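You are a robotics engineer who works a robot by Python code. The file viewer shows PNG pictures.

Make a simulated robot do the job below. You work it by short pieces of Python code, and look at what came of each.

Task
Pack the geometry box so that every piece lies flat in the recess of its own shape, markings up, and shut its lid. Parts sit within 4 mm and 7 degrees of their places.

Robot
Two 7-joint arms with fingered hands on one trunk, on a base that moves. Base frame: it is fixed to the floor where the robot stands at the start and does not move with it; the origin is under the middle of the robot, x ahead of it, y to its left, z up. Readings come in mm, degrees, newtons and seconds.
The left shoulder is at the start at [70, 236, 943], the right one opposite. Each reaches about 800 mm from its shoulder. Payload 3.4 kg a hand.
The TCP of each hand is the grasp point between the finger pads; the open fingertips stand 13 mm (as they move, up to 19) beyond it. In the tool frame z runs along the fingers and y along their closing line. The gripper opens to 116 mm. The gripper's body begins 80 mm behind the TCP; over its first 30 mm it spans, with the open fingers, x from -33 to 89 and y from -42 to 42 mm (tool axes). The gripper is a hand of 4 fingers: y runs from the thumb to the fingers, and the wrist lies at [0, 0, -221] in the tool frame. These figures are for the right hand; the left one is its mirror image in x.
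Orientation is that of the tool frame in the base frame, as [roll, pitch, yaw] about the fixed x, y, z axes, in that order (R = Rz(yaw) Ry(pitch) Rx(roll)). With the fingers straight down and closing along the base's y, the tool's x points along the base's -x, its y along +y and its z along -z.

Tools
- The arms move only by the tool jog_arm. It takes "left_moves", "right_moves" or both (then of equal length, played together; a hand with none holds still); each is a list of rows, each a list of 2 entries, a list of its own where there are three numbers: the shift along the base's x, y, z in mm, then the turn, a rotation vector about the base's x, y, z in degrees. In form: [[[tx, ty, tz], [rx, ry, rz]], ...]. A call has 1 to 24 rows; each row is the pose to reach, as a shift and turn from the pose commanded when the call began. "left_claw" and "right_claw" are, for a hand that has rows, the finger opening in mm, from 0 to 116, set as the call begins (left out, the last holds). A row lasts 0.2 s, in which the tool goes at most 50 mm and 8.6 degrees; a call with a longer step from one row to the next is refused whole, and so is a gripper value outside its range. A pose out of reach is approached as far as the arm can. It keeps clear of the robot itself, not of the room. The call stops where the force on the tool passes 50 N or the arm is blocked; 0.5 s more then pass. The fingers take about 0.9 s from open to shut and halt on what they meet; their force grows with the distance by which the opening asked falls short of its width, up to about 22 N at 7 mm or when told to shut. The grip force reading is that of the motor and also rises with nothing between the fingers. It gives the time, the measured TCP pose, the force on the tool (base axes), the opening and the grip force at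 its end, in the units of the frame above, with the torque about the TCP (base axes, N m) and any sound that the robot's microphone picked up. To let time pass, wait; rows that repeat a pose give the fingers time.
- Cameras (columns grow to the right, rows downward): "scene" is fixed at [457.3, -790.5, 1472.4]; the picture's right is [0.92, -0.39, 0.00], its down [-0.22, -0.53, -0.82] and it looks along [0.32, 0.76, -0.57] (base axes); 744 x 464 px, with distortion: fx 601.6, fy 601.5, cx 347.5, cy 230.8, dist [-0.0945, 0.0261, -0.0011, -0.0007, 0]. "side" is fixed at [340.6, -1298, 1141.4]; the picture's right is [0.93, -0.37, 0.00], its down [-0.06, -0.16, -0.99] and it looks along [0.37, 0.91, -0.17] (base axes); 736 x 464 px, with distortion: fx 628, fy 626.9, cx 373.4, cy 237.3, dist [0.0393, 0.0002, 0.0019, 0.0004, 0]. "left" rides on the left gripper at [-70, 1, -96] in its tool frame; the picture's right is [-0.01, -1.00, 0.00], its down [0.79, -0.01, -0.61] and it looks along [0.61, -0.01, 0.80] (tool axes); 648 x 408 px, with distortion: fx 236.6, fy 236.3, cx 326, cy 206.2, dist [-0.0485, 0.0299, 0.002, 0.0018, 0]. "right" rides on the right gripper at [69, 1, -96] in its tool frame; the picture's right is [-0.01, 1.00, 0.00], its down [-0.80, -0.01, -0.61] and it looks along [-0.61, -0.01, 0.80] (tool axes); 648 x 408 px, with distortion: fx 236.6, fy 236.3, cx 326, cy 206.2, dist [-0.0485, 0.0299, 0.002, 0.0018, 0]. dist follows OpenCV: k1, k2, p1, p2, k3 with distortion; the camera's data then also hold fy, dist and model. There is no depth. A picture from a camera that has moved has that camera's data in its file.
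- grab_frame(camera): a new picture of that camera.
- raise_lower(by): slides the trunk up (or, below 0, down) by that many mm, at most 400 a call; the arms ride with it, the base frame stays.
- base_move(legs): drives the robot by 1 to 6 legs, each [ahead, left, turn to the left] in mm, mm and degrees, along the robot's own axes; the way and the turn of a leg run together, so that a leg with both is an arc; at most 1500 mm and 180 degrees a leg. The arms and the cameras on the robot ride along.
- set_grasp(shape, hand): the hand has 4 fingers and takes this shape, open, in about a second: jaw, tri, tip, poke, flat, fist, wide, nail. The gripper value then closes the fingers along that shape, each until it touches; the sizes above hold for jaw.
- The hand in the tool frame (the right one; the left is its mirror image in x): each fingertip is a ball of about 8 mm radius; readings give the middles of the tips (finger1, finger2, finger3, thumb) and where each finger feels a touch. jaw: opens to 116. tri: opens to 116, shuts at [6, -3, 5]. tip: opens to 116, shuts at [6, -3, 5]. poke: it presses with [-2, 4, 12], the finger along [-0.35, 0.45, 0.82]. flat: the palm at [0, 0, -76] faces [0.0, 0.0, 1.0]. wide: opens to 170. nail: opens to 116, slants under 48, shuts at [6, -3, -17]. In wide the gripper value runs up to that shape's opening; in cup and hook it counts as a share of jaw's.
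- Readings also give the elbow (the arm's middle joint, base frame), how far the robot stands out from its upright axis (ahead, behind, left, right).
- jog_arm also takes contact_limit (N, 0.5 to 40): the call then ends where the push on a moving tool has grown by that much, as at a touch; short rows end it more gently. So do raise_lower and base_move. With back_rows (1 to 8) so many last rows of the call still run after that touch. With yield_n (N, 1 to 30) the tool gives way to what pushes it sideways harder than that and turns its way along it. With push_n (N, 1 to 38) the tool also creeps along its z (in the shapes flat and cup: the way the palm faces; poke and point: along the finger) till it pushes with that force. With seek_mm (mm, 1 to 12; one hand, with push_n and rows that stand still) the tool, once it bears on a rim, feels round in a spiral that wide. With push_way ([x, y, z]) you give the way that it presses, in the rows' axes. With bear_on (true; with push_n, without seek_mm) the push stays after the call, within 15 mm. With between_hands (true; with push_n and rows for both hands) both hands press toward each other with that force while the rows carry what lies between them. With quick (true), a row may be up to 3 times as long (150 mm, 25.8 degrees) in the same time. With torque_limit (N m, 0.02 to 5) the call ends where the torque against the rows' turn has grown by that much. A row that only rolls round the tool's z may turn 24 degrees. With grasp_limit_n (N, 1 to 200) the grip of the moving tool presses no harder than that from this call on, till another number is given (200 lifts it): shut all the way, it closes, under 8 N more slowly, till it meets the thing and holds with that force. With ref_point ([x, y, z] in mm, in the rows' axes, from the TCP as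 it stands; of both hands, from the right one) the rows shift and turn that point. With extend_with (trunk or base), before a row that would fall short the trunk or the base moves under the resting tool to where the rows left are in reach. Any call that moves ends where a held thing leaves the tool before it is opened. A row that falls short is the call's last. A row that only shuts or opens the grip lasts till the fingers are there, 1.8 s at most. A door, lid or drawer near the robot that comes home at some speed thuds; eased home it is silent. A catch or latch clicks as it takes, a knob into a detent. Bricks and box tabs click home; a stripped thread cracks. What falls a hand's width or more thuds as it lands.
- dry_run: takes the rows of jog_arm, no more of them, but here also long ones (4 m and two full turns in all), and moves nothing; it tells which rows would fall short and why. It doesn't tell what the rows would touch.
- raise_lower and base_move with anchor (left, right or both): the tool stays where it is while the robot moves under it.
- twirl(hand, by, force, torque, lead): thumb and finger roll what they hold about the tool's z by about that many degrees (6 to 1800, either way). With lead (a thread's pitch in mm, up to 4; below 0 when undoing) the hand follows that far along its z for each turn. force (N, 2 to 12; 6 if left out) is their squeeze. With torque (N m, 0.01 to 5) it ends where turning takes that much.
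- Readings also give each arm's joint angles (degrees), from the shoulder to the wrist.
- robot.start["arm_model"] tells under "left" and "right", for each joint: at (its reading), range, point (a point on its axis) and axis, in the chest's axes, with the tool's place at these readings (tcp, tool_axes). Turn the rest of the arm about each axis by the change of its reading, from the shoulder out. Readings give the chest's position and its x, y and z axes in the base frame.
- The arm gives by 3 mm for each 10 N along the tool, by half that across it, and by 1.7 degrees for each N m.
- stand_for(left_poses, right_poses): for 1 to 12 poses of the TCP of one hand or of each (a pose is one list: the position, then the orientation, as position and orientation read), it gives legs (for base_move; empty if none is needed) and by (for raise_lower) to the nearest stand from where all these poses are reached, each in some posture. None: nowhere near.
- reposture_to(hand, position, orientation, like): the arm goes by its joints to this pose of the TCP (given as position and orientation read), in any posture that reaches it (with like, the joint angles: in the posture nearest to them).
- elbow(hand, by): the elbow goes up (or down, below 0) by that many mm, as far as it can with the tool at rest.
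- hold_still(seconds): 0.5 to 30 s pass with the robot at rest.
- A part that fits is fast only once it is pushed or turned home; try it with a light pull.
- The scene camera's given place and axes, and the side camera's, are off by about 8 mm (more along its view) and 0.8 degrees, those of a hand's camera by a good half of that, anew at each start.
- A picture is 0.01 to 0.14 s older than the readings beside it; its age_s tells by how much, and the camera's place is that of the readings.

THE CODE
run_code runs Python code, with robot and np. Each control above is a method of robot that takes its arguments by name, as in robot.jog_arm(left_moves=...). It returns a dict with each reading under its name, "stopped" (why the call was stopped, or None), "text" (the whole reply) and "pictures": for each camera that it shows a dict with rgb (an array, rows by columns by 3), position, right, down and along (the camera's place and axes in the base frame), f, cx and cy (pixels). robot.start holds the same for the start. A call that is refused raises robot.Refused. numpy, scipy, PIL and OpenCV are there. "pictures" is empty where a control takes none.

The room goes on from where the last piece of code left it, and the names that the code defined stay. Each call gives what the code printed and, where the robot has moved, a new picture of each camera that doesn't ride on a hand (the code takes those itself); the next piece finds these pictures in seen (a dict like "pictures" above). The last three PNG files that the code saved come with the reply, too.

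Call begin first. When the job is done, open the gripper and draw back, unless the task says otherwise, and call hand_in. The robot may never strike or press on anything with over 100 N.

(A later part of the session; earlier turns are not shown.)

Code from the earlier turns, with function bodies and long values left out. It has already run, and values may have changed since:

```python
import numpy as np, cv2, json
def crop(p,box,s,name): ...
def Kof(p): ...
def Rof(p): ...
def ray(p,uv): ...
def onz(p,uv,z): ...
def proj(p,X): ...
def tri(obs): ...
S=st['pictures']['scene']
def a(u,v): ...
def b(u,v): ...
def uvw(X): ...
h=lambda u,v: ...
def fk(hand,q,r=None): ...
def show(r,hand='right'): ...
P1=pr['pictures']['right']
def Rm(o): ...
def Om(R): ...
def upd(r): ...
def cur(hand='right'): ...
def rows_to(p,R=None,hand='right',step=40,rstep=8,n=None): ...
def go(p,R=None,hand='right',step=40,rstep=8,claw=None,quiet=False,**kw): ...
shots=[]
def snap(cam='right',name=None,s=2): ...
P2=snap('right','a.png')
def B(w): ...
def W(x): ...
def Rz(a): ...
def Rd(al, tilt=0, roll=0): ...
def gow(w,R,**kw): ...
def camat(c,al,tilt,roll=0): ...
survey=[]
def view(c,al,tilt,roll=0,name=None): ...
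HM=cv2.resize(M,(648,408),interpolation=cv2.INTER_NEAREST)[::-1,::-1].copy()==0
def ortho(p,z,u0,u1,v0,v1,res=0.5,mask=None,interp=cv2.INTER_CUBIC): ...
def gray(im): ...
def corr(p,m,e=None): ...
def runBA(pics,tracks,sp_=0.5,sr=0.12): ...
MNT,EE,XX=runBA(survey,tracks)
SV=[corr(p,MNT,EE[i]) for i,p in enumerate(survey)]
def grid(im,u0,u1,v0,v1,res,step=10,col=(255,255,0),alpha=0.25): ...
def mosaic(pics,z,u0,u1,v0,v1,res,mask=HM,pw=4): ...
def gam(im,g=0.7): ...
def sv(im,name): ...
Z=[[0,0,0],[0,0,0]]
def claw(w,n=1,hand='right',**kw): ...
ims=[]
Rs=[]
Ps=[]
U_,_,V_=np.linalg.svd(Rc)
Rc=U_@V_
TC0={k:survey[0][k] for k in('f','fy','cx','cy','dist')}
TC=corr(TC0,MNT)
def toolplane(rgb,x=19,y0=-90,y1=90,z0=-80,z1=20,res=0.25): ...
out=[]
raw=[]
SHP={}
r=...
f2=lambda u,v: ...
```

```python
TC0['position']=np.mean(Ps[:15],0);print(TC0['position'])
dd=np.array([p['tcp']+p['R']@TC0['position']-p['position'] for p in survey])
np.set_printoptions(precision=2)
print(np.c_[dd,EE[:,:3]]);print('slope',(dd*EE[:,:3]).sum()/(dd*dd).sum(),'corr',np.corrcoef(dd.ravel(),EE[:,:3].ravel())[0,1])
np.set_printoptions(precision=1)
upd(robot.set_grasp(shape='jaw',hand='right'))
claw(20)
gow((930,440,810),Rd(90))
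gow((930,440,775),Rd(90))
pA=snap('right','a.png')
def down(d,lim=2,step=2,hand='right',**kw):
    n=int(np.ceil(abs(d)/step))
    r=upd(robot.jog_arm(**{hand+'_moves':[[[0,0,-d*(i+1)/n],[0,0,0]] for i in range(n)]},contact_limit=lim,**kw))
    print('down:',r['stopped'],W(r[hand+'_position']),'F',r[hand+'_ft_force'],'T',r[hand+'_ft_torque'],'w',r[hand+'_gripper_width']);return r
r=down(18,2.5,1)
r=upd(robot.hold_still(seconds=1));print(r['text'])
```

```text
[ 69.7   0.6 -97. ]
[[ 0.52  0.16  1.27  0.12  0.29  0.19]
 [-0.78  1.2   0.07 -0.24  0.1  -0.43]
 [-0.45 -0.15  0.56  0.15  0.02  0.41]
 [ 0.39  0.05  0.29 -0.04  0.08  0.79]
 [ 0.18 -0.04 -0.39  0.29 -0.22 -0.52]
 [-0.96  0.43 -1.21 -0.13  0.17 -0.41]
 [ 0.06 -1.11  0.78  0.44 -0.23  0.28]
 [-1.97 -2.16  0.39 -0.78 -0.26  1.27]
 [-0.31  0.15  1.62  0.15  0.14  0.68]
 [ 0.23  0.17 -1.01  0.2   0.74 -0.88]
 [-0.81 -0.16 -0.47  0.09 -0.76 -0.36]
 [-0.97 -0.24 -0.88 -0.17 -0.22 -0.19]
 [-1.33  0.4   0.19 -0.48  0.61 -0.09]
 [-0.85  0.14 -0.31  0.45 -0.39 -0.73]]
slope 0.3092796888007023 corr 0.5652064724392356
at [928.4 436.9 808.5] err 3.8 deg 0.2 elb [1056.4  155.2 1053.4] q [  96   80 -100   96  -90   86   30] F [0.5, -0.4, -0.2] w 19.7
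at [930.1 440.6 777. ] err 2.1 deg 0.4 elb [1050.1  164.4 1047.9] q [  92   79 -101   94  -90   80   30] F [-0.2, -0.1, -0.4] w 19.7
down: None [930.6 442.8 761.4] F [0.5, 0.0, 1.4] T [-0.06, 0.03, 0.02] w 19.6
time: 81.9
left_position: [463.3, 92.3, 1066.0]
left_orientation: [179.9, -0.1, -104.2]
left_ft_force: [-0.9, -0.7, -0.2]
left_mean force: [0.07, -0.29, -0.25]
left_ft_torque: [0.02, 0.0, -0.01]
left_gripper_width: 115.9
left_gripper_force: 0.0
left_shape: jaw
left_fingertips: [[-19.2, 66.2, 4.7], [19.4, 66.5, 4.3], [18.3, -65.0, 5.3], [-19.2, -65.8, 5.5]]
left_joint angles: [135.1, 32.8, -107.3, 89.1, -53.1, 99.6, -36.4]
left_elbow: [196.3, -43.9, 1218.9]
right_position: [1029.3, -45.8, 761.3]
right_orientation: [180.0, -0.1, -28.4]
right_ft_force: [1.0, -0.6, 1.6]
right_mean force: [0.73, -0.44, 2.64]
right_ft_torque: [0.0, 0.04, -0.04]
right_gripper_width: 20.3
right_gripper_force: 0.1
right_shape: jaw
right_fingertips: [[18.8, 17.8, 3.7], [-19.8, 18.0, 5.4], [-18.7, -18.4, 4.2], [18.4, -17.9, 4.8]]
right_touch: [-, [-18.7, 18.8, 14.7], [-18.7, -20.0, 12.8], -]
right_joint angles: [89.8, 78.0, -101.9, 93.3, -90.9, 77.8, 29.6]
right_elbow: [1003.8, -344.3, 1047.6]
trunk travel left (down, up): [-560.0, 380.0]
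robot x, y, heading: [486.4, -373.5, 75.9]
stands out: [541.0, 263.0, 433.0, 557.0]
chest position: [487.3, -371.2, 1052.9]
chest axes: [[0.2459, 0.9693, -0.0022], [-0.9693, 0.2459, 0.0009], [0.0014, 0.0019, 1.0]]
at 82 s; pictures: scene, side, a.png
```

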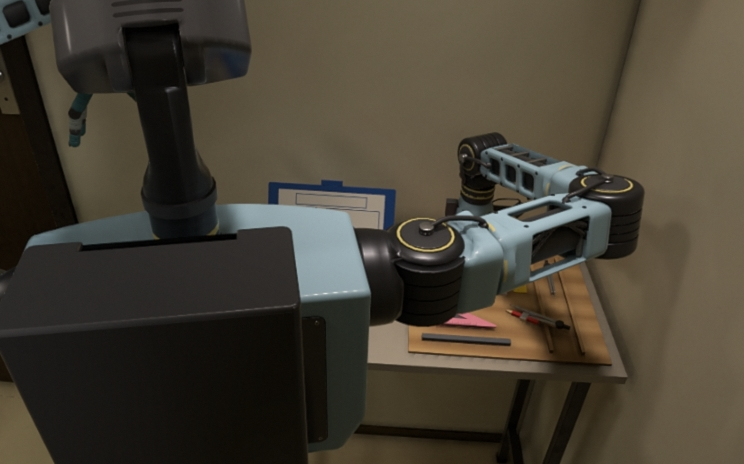

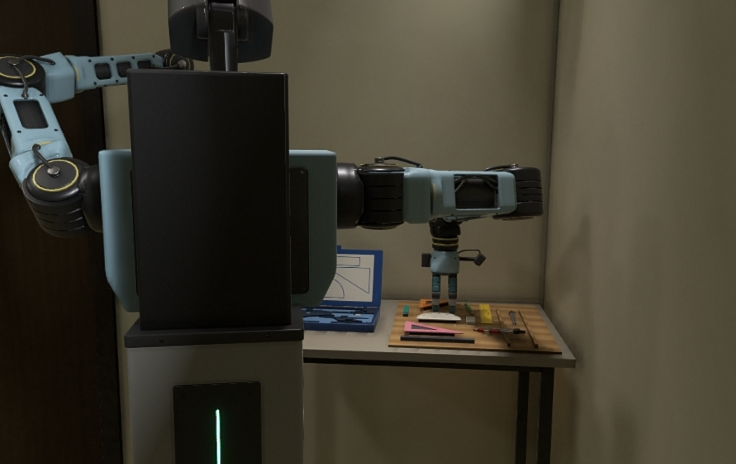

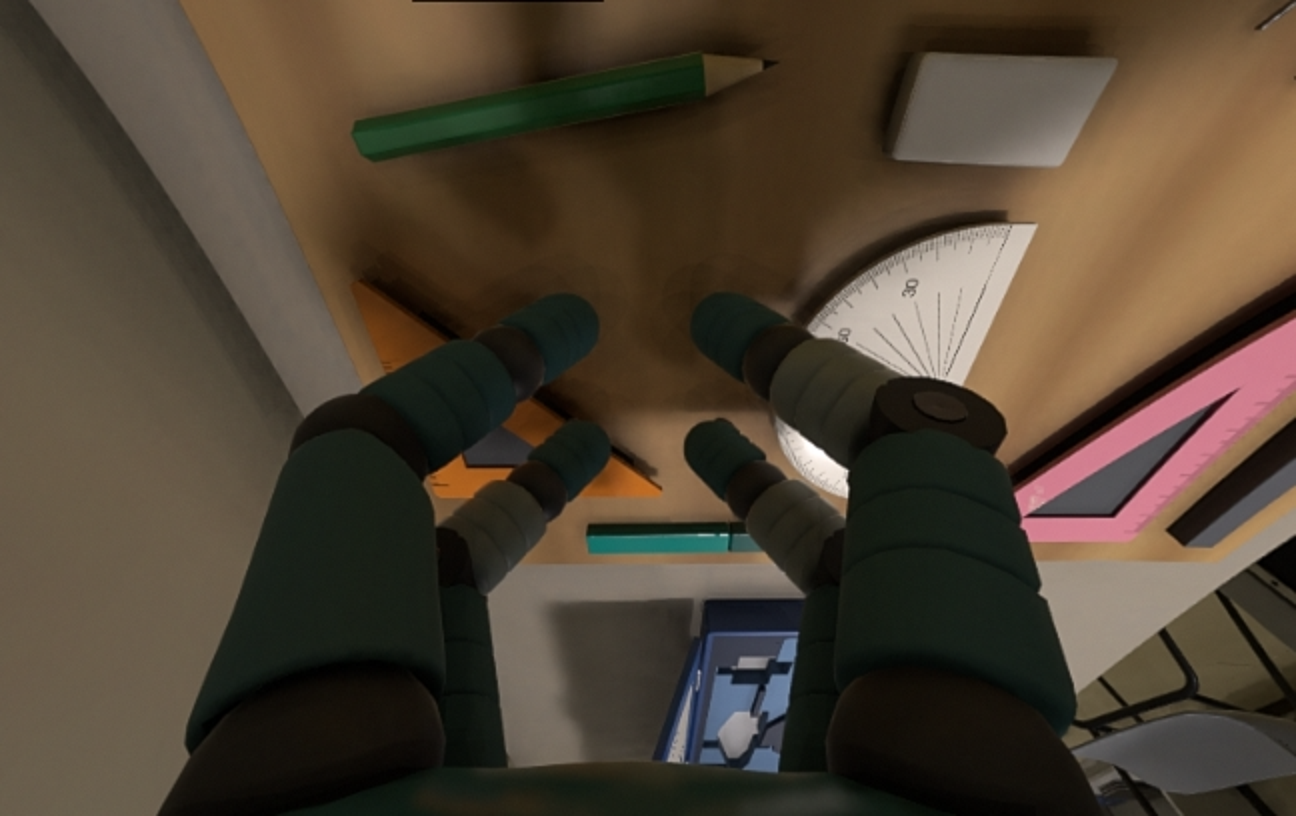

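```python
pT=snap('right');survey_extra=[pA,pT]
def rel(d,rv=(0,0,0),n=1,hand='right',**kw):
    d=B(d);rv=B(rv)
    r=upd(robot.jog_arm(**{hand+'_moves':[[list(map(float,d*(i+1)/n)),list(map(float,rv*(i+1)/n))] for i in range(n)]},**kw))
    print('rel:',r['stopped'],W(r[hand+'_position']),'F',r[hand+'_ft_force'],'w',r[hand+'_gripper_width'],'g',r[hand+'_gripper_force'],r.get(hand+'_touch',''));return r
for k in range(3):
    r=rel((0,0,0.7));r=upd(robot.hold_still(seconds=0.7));print(W(cur()[0]),r['right_mean force'],r.get('right_touch'))
rel((0,0,30),n=2)
def withshift(m,dt): # extra shift in tool axes
    m=m.copy();m[:3]+=Rof(TC0)@np.array(dt,float);return m
def circ(cam,c,rad):
    d=np.array(c,float)-cam['position'];L=np.linalg.norm(d);d/=L
    e1=np.cross(d,[0,1,0]);e1/=np.linalg.norm(e1);e2=np.cross(d,e1);t=np.linspace(0,2*np.pi,40);s=rad/L
    return proj(cam,cam['position']+100*(d*np.sqrt(1-s*s)+s*(np.outer(np.cos(t),e1)+np.outer(np.sin(t),e2))))
p=SHP['jaw',25];outs=[]
for dz in (0,2):
    tc=corr(TC0,withshift(MNT,(0,0,dz)));s=6
    im=cv2.resize(gam(p['rgb'][130:260,240:410],.55),None,fx=s,fy=s,interpolation=cv2.INTER_CUBIC)
    for x in(19,-19):
        for y in(20.3,-20.3):
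            for q in circ(tc,(x,y,4.3),8): cv2.circle(im,tuple(np.round((q-[240,130]+.5)*s-.5).astype(int).tolist()),1,(255,0,0),-1)
    outs.append(im)
sv(outs[0],'a.png');sv(outs[1],'b.png')
```

```text
rel: None [930.3 442.6 760.5] F [0.4, -0.1, 0.4] w 20.0 g 0.0 [[18.2, 20.5, 14.4], None, None, None]
[930.1 442.9 760.5] [0.03, -0.25, 0.54] [None, [-19.1, 19.1, 14.4], None, None]
rel: None [930.8 443.6 761.1] F [-0.5, -0.5, -0.8] w 19.8 g 0.2 
[930.9 443.6 761.3] [0.04, -0.02, 0.0] None
rel: None [929.9 443.7 762.2] F [-0.1, -0.2, 0.6] w 19.7 g 0.0 
[929.9 443.7 762.4] [-0.29, -0.05, -0.19] None
rel: None [931.5 443.8 791.1] F [-1.1, -0.5, 0.4] w 19.7 g 0.0
at 86 s; pictures: scene, side, a.png, b.png
```

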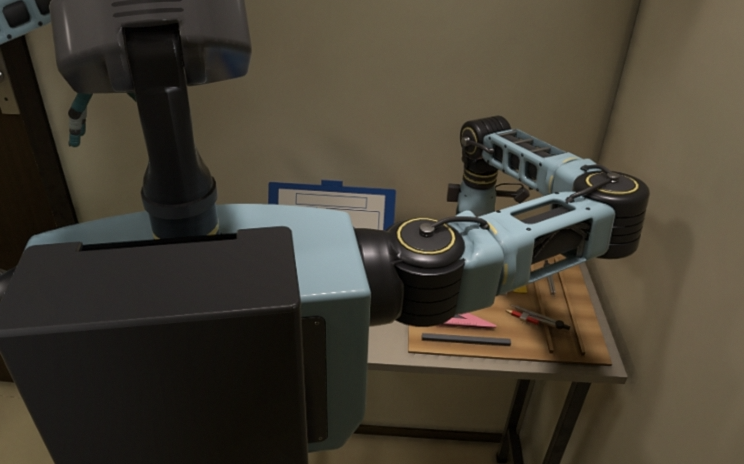

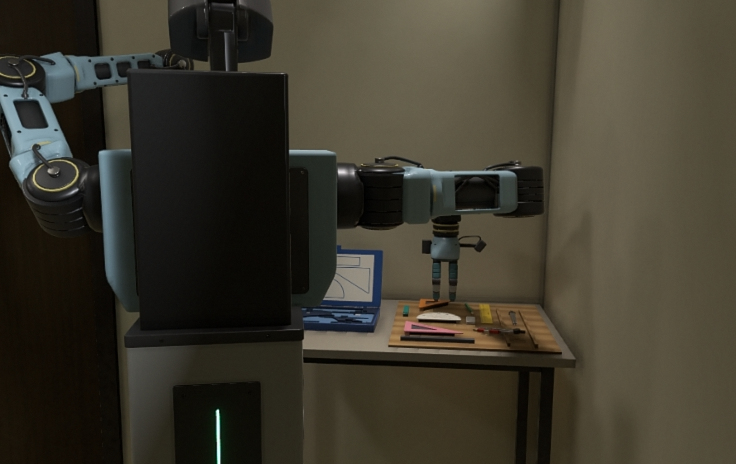

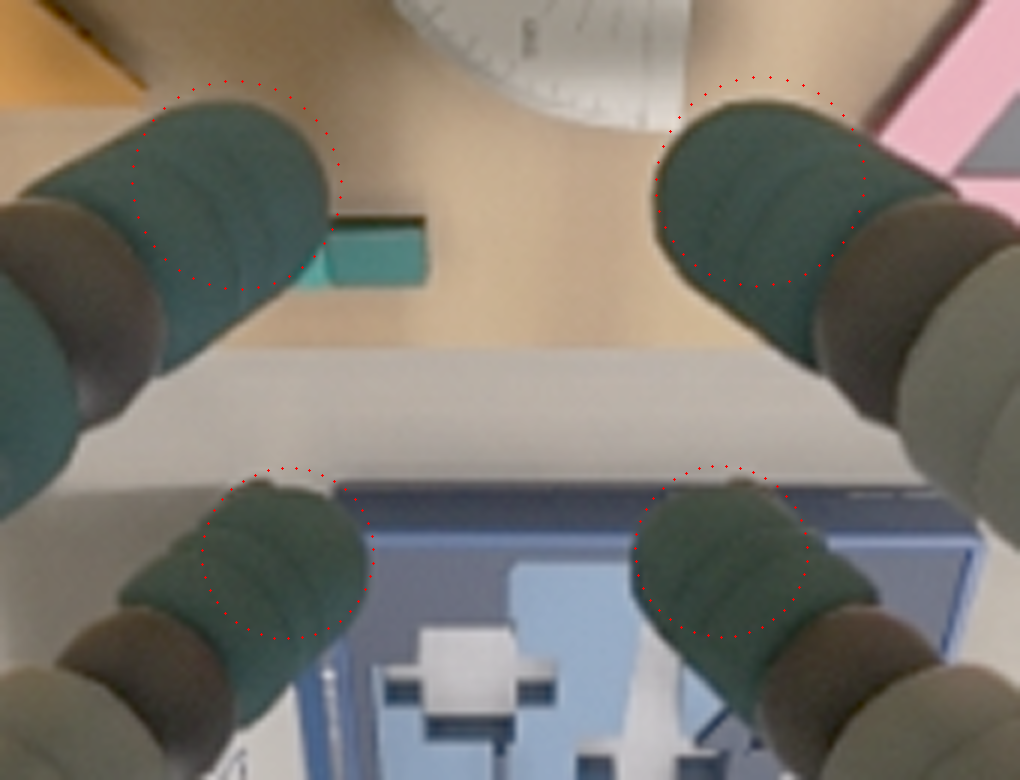

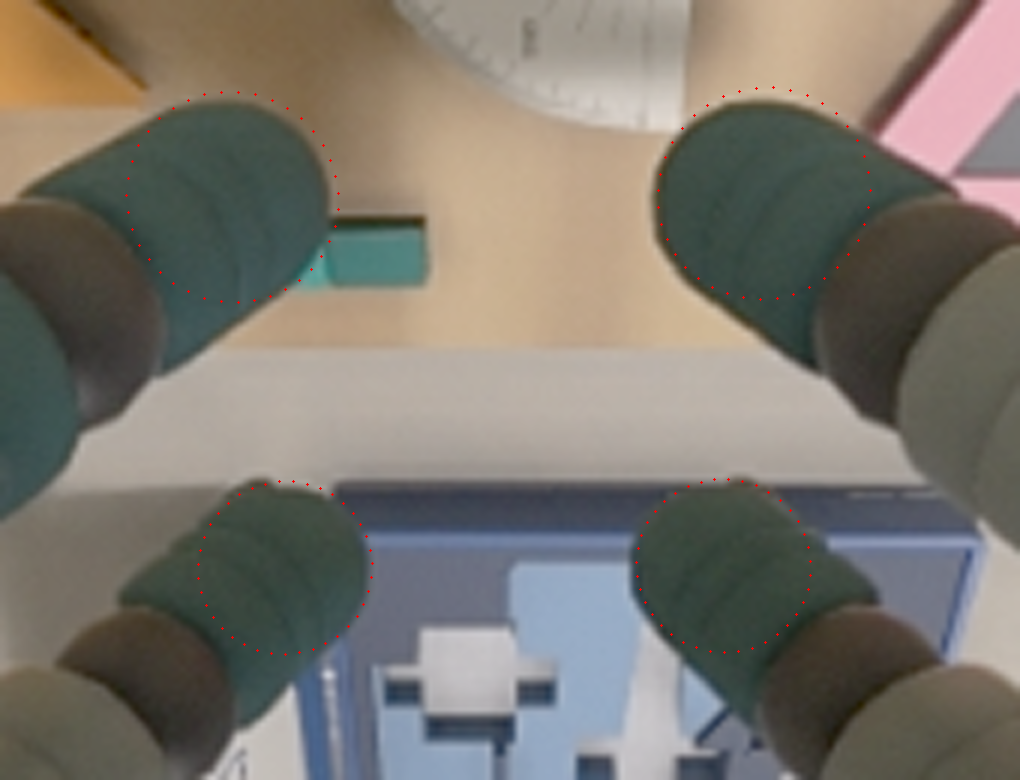

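```python
claw(116)
view((1100,400,915),90,10,name='a.png')
view((1090,300,915),90,10)
view((1040,400,905),180,0)
view((960,300,895),250,0,name='b.png')
view((965,400,895),250,0,name='c.png');
```

```text
at [1047.5  398.8  809. ] err 2.6 deg 0.3 elb [1079.7   96.1 1049.2] q [  92   94  -96   99 -100   89   19] F [0.7, -0.1, 0.2] w 116.0
at [1037.5  303.6  808. ] err 2.9 deg 0.2 elb [1088.9   13.4 1038.9] q [  97  112 -100  121 -103   92   23] F [0.3, -0.1, 0.3] w 116.0
at [1040.8  329.4  808.2] err 2.5 deg 0.2 elb [1090.3   25.9 1042. ] q [ 95 109 -97 110 -92  88 -75] F [0.1, -0.1, -0.3] w 116.0
at [1026.4  276.2  799.5] err 2.1 deg 0.3 elb [1086.2  -22.4 1042.1] q [  93  119  -98  122  -94   86 -143] F [-0.4, -0.2, -0.4] w 116.0
at [1032.1  374.6  799.1] err 2.8 deg 0.1 elb [1084.1   74.4 1050.3] q [  95   99 -100  101  -92   85 -144] F [0.6, 0.4, -0.3] w 116.0
at 99 s; pictures: scene, side, a.png, b.png, c.png
```

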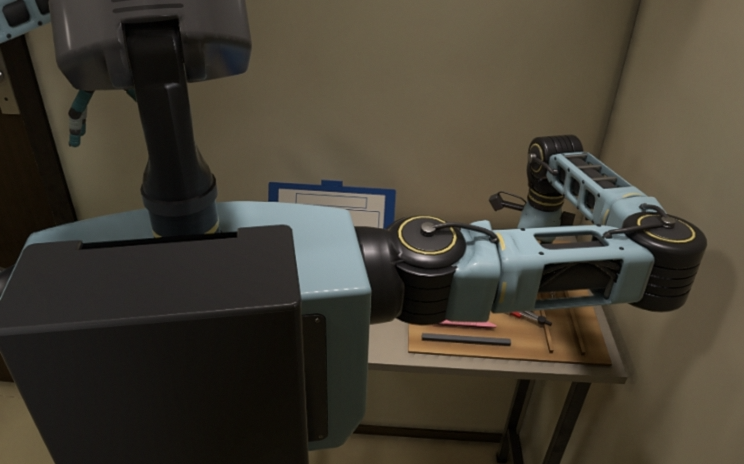

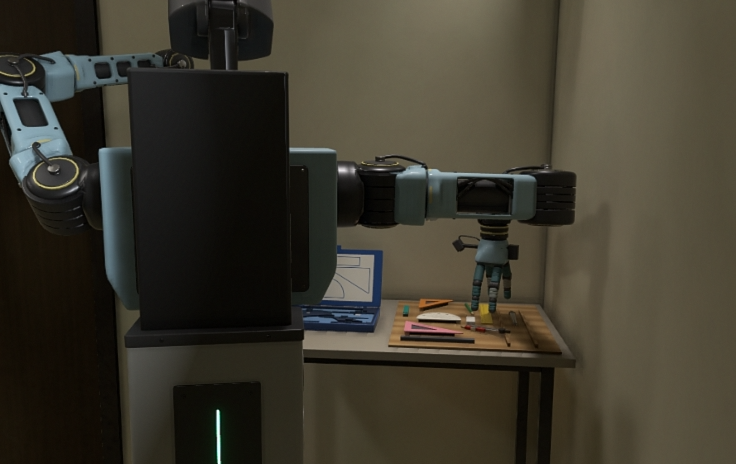

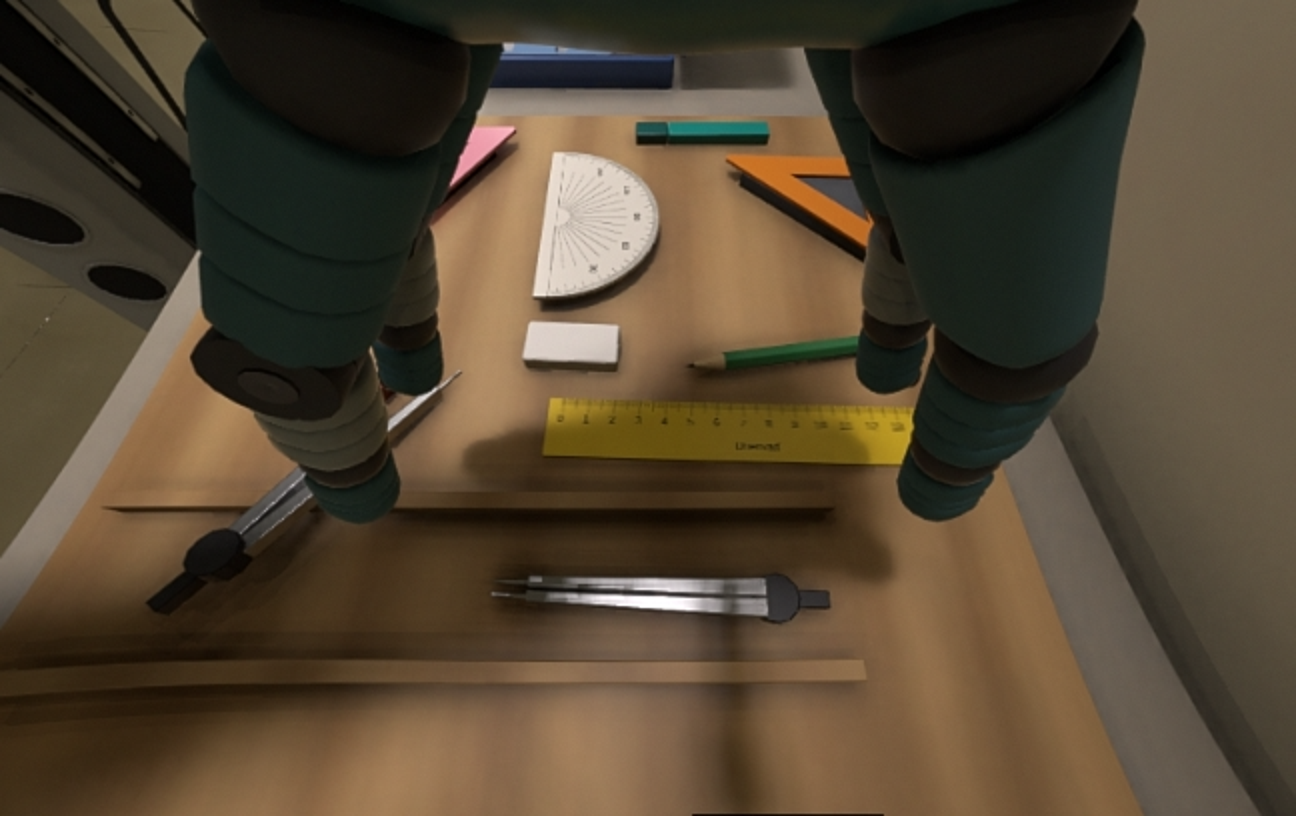

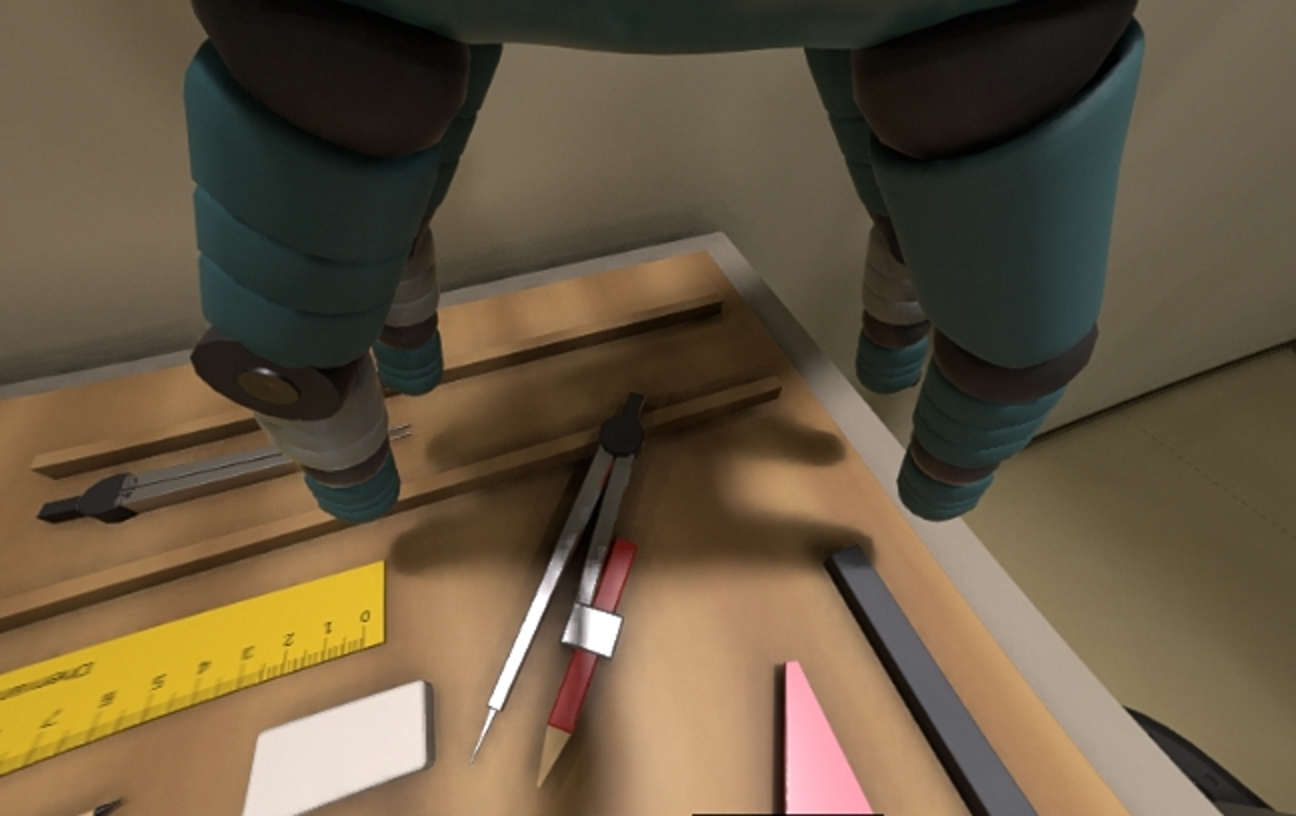

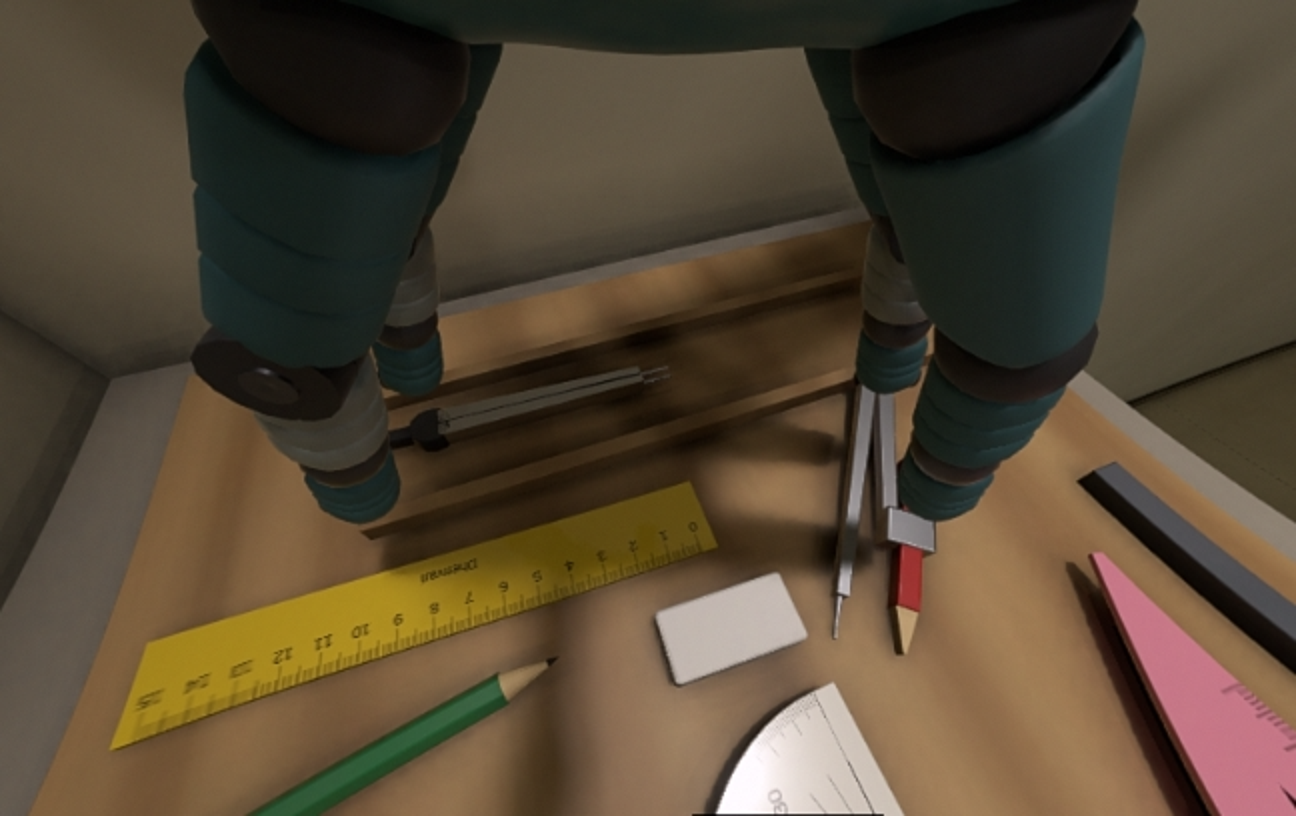

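```python
gow((960,360,860),Rd(170))
view((890,430,905),90,10)
view((775,340,915),90,12,name='a.png')
view((715,340,915),90,12)
view((650,340,915),90,12,name='b.png')
view((610,340,925),130,5)
view((720,300,915),45,10,name='c.png');
def base_pose(p):
    q=dict(p);q['position']=0.55*np.array(p['position'])+0.45*(p['tcp']+p['R']@TC0['position'])
    Rc=0.55*Rof(p)+0.45*(Rof(TC0)@p['R'].T);U,_,V=np.linalg.svd(Rc);q['right'],q['down'],q['along']=U@V
    return q
```

```text
at [958.5 360.5 859.3] err 1.8 deg 0.2 elb [1083.1   84.3 1055.9] q [ 95  97 -89 114 -88  96 -50] F [0.2, -0.4, 0.4] w 116.0
at [838.1 431.6 800.1] err 1.8 deg 0.3 elb [1013.2  217.7 1054.2] q [ 91  65 -98 102 -98  91  51] F [0.7, 0.3, -0.6] w 116.0
at [725.  340.4 808.8] err 3.2 deg 0.3 elb [ 971.2  249.6 1059.2] q [ 91  54 -97 119 -96  96  79] F [-0.4, -0.3, 0.6] w 116.0
at [666.5 341.1 804.1] err 2.8 deg 0.4 elb [ 922.1  274.4 1055. ] q [ 89  42 -96 112 -94  96  84] F [-0.2, 0.5, 0.2] w 116.0
at [603.4 342.  807.3] err 1.5 deg 0.1 elb [ 856.6  293.9 1049.7] q [ 89  29 -94 102 -93  97  87] F [0.3, 0.0, -0.3] w 116.0
at [563.1 302.7 823.8] err 0.9 deg 0.3 elb [ 852.9  294.2 1059.6] q [ 90  28 -92 111 -94  92  57] F [-0.3, -0.7, 0.6] w 116.0
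at [685.8 337.5 805.8] err 3.1 deg 0.1 elb [ 946.9  263.5 1048.8] q [ 88  48 -94 111 -88  94 122] F [-0.2, -0.1, -0.1] w 116.0
at 116 s; pictures: scene, side, a.png, b.png, c.png
```

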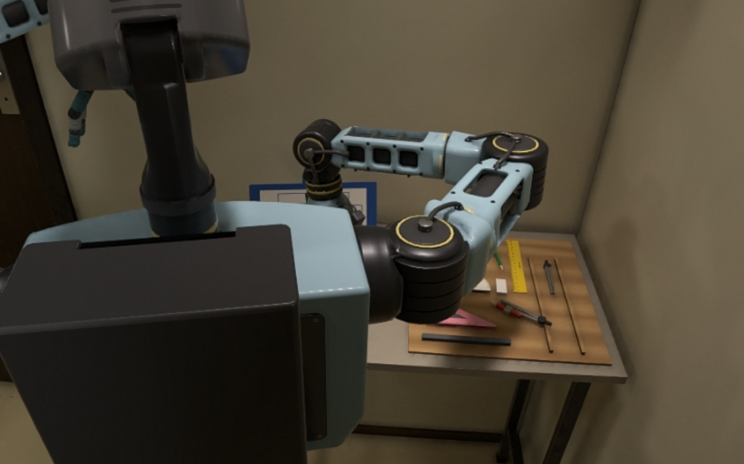

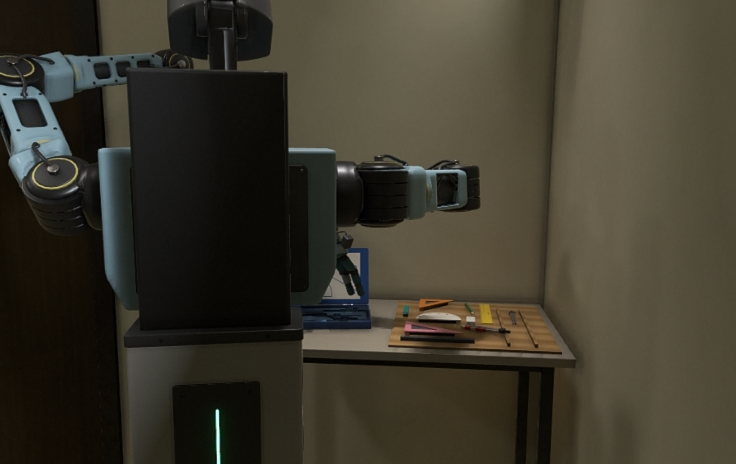

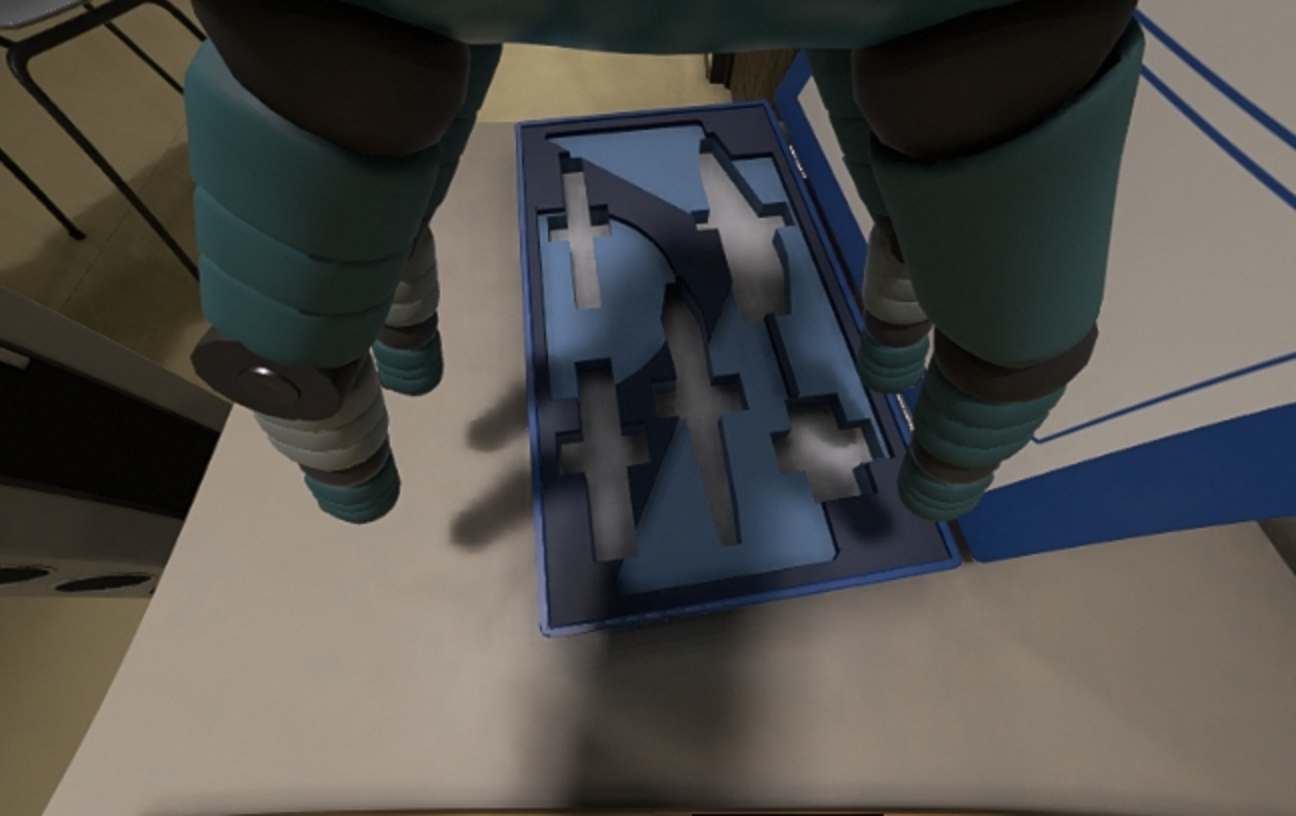

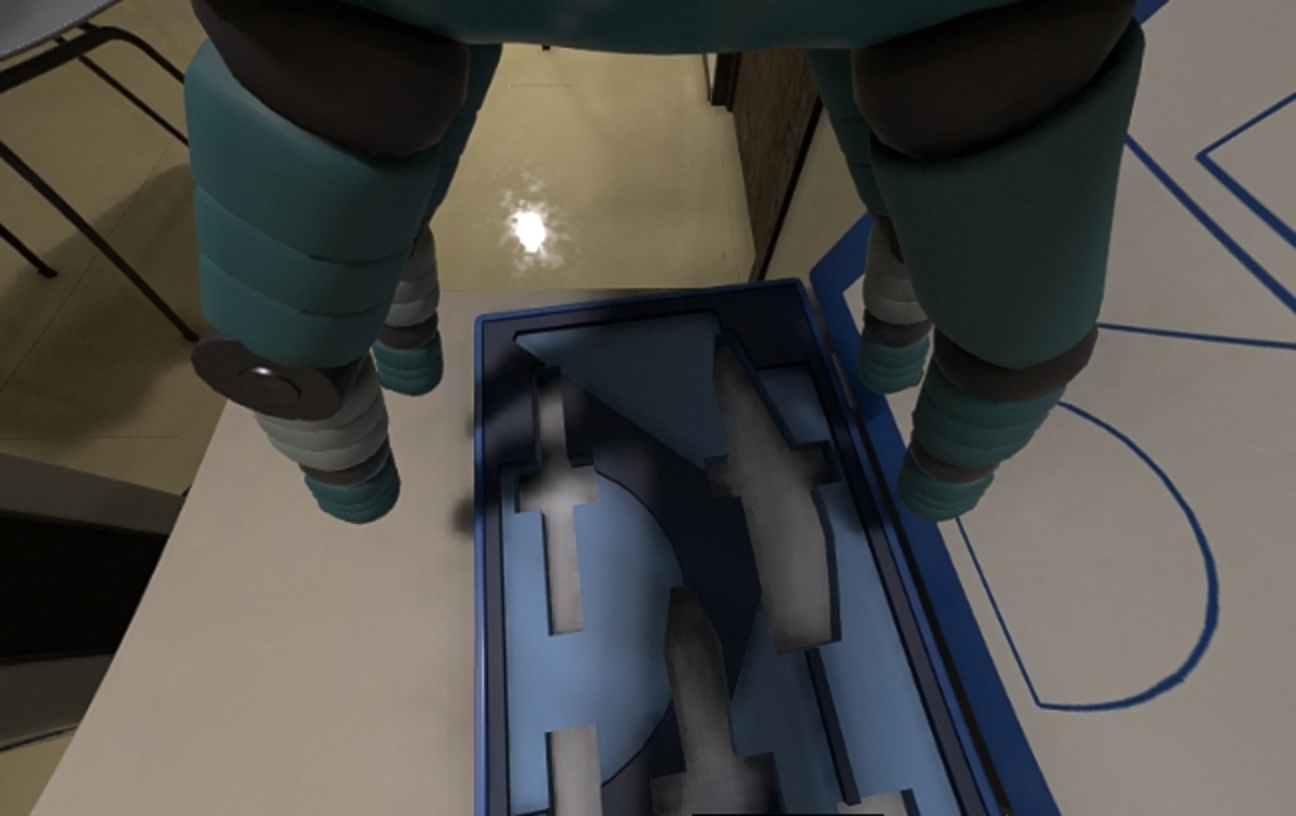

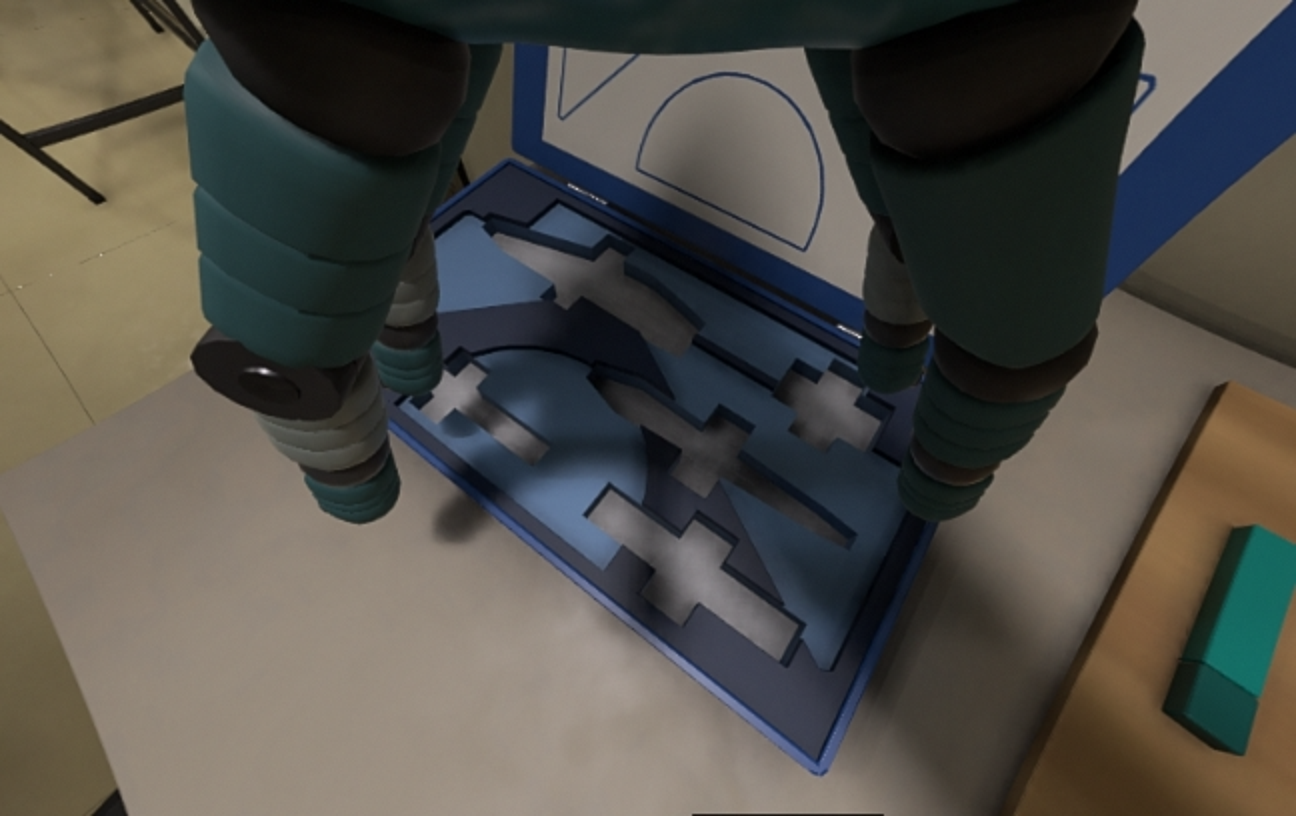

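```python
M1=withshift(MNT,(0,0.2,2.2))
PB=[corr(base_pose(p),M1) for p in survey]
def maketracks(pics,Z0=754,thr=0.9):
    orth=[ortho(p,Z0,500,1160,190,580,0.4,HM) for p in pics];rs=0.4
    G=[gray(o[0]) for o in orth];tracks=[];used=np.zeros(orth[0][1].shape,np.uint8);hw=11;sw=18
    yy,xx=np.mgrid[:used.shape[0],:used.shape[1]];UU=500+xx*rs;VV=580-yy*rs
    for i in list(range(len(pics)))[::-1]:
        im,m=orth[i];c=W(pics[i]['position'])
        near=np.hypot(UU-c[0],VV-c[1])<130;inbox=((UU>800)|((VV<412)&(VV>280)))
        mm=cv2.erode((m&near&inbox).astype(np.uint8),np.ones((31,31),np.uint8))*(used==0)
        cs=cv2.goodFeaturesToTrack(cv2.cvtColor(G[i],cv2.COLOR_RGB2GRAY),50,0.03,12,mask=mm.astype(np.uint8),blockSize=7)
        if cs is None: continue
        for x,y in cs.reshape(-1,2).astype(int):
            a0=hw+sw
            if y<a0 or x<a0 or y+a0>=m.shape[0] or x+a0>=m.shape[1]: continue
            T=G[i][y-hw:y+hw+1,x-hw:x+hw+1];X=B([500+x*rs,580-y*rs,Z0]);obs=[(i,proj(pics[i],X))]
            for j in range(len(pics)):
                cj=W(pics[j]['position'])
                if j==i or not orth[j][1][y-hw-6:y+hw+7,x-hw-6:x+hw+7].all() or np.hypot(500+x*rs-cj[0],580-y*rs-cj[1])>1.1*(cj[2]-Z0): continue
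                rr=cv2.matchTemplate(G[j][y-a0:y+a0+1,x-a0:x+a0+1],T,cv2.TM_CCOEFF_NORMED)
                _,mv,_,(bx,by)=cv2.minMaxLoc(rr)
                if mv<thr or bx in(0,2*sw) or by in (0,2*sw): continue
                dx=(rr[by,bx-1]-rr[by,bx+1])/(2*(rr[by,bx-1]-2*mv+rr[by,bx+1]));dy=(rr[by-1,bx]-rr[by+1,bx])/(2*(rr[by-1,bx]-2*mv+rr[by+1,bx]))
                obs.append((j,proj(pics[j],B([500+(x+bx+dx-sw)*rs,580-(y+by+dy-sw)*rs,Z0]))))
            if len(obs)>=3: tracks.append((X,obs));cv2.circle(used,(int(x),int(y)),8,1,-1)
    return tracks
tr2=maketracks(PB);print(len(tr2),np.bincount([o[0] for t in tr2 for o in t[1]]))
M2,EE2,XX2=runBA(PB,tr2,0.4,0.1)
np.set_printoptions(precision=2)
dt=Rof(TC0).T@M2[:3];print('extra mount (tool axes)',dt,M2[3:]);print(np.sqrt((EE2**2).mean(0)))
np.set_printoptions(precision=1)
M2=withshift(M2,(0,0,-dt[2]));XX2[:,2]+=dt[2]
SV=[corr(p,M2,EE2[i]) for i,p in enumerate(PB)]
TC=corr(corr(TC0,M1),M2);print(TC['position'])
def best(p): 
    q=corr(corr(base_pose(p),M1),M2);return q
XW=W(XX2)
hh,ee=np.histogram(XW[XW[:,0]>790,2],bins=np.arange(744,764,.5));print([(e,x) for e,x in zip(ee.tolist(),hh.tolist()) if x])
hh,ee=np.histogram(XW[XW[:,0]<790,2],bins=np.arange(740,764,.5));print([(e,x) for e,x in zip(ee.tolist(),hh.tolist()) if x])
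```

```text
430 [171 156 149 120 171 116  41 107  94  77 159 149 184 203  86  41  75  37  65  73  34  33  14  11  23]
cost 7111.152845713731 it 39 median px 0.2385246705815375 sd mount [0.13, 0.57, 1.07, 0.04, 0.03, 0.04]
extra mount (tool axes) [-0.58 -0.1   1.09] [ 0.06 -0.09  0.07]
[0.22 0.26 0.47 0.05 0.05 0.06]
[ 68.3   2.1 -94. ]
[(748.0, 1), (748.5, 3), (749.0, 3), (749.5, 40), (750.0, 23), (750.5, 2), (751.0, 2), (751.5, 1), (752.0, 6), (752.5, 4), (753.0, 5), (753.5, 4), (754.0, 9), (754.5, 4), (755.0, 5), (755.5, 5), (756.0, 4), (756.5, 7), (757.0, 26), (757.5, 97), (758.0, 20), (758.5, 5), (759.0, 4), (759.5, 4), (760.0, 1), (760.5, 1), (761.0, 1), (761.5, 1), (762.0, 1), (762.5, 2)]
[(740.0, 1), (745.0, 1), (745.5, 1), (746.5, 4), (747.0, 6), (747.5, 3), (748.0, 3), (748.5, 2), (749.0, 1), (749.5, 3), (751.5, 6), (752.0, 1), (752.5, 1), (753.5, 3), (754.0, 7), (754.5, 5), (755.0, 8), (755.5, 11), (756.0, 12), (756.5, 12), (757.0, 7), (757.5, 3), (758.0, 4), (758.5, 5), (759.0, 1), (759.5, 1), (760.0, 5), (760.5, 4), (761.0, 2), (761.5, 1), (762.0, 1), (763.0, 1)]
at 116 s; pictures: none, as the robot has not moved
```

```python
PBB=[best(p) for p in survey]
bb=(960,1130,220,360,0.45)
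ims=[]
for i in (1,11,14,15,16,17,18,12):
    im=grid(gam(ortho(PBB[i],755,*bb)[0]),*bb,step=20);cv2.putText(im,str(i),(150,40),0,1,(255,255,255),2);ims.append(im)
sv(np.vstack([np.hstack(ims[:4]),np.hstack(ims[4:])]),'a.png')
bb=(490,830,240,460,0.7)
ims=[]
for i in (9,19,20,21,23,24):
    im=grid(gam(ortho(PBB[i],757,*bb)[0]),*bb,step=20);cv2.putText(im,str(i),(150,40),0,1,(255,255,255),2);ims.append(im)
sv(np.vstack([np.hstack(ims[:3]),np.hstack(ims[3:])]),'b.png')
crop(seen['scene'],(400,220,640,380),5,'c.png')
```

```text
at 116 s; pictures: a.png, b.png, c.png
```

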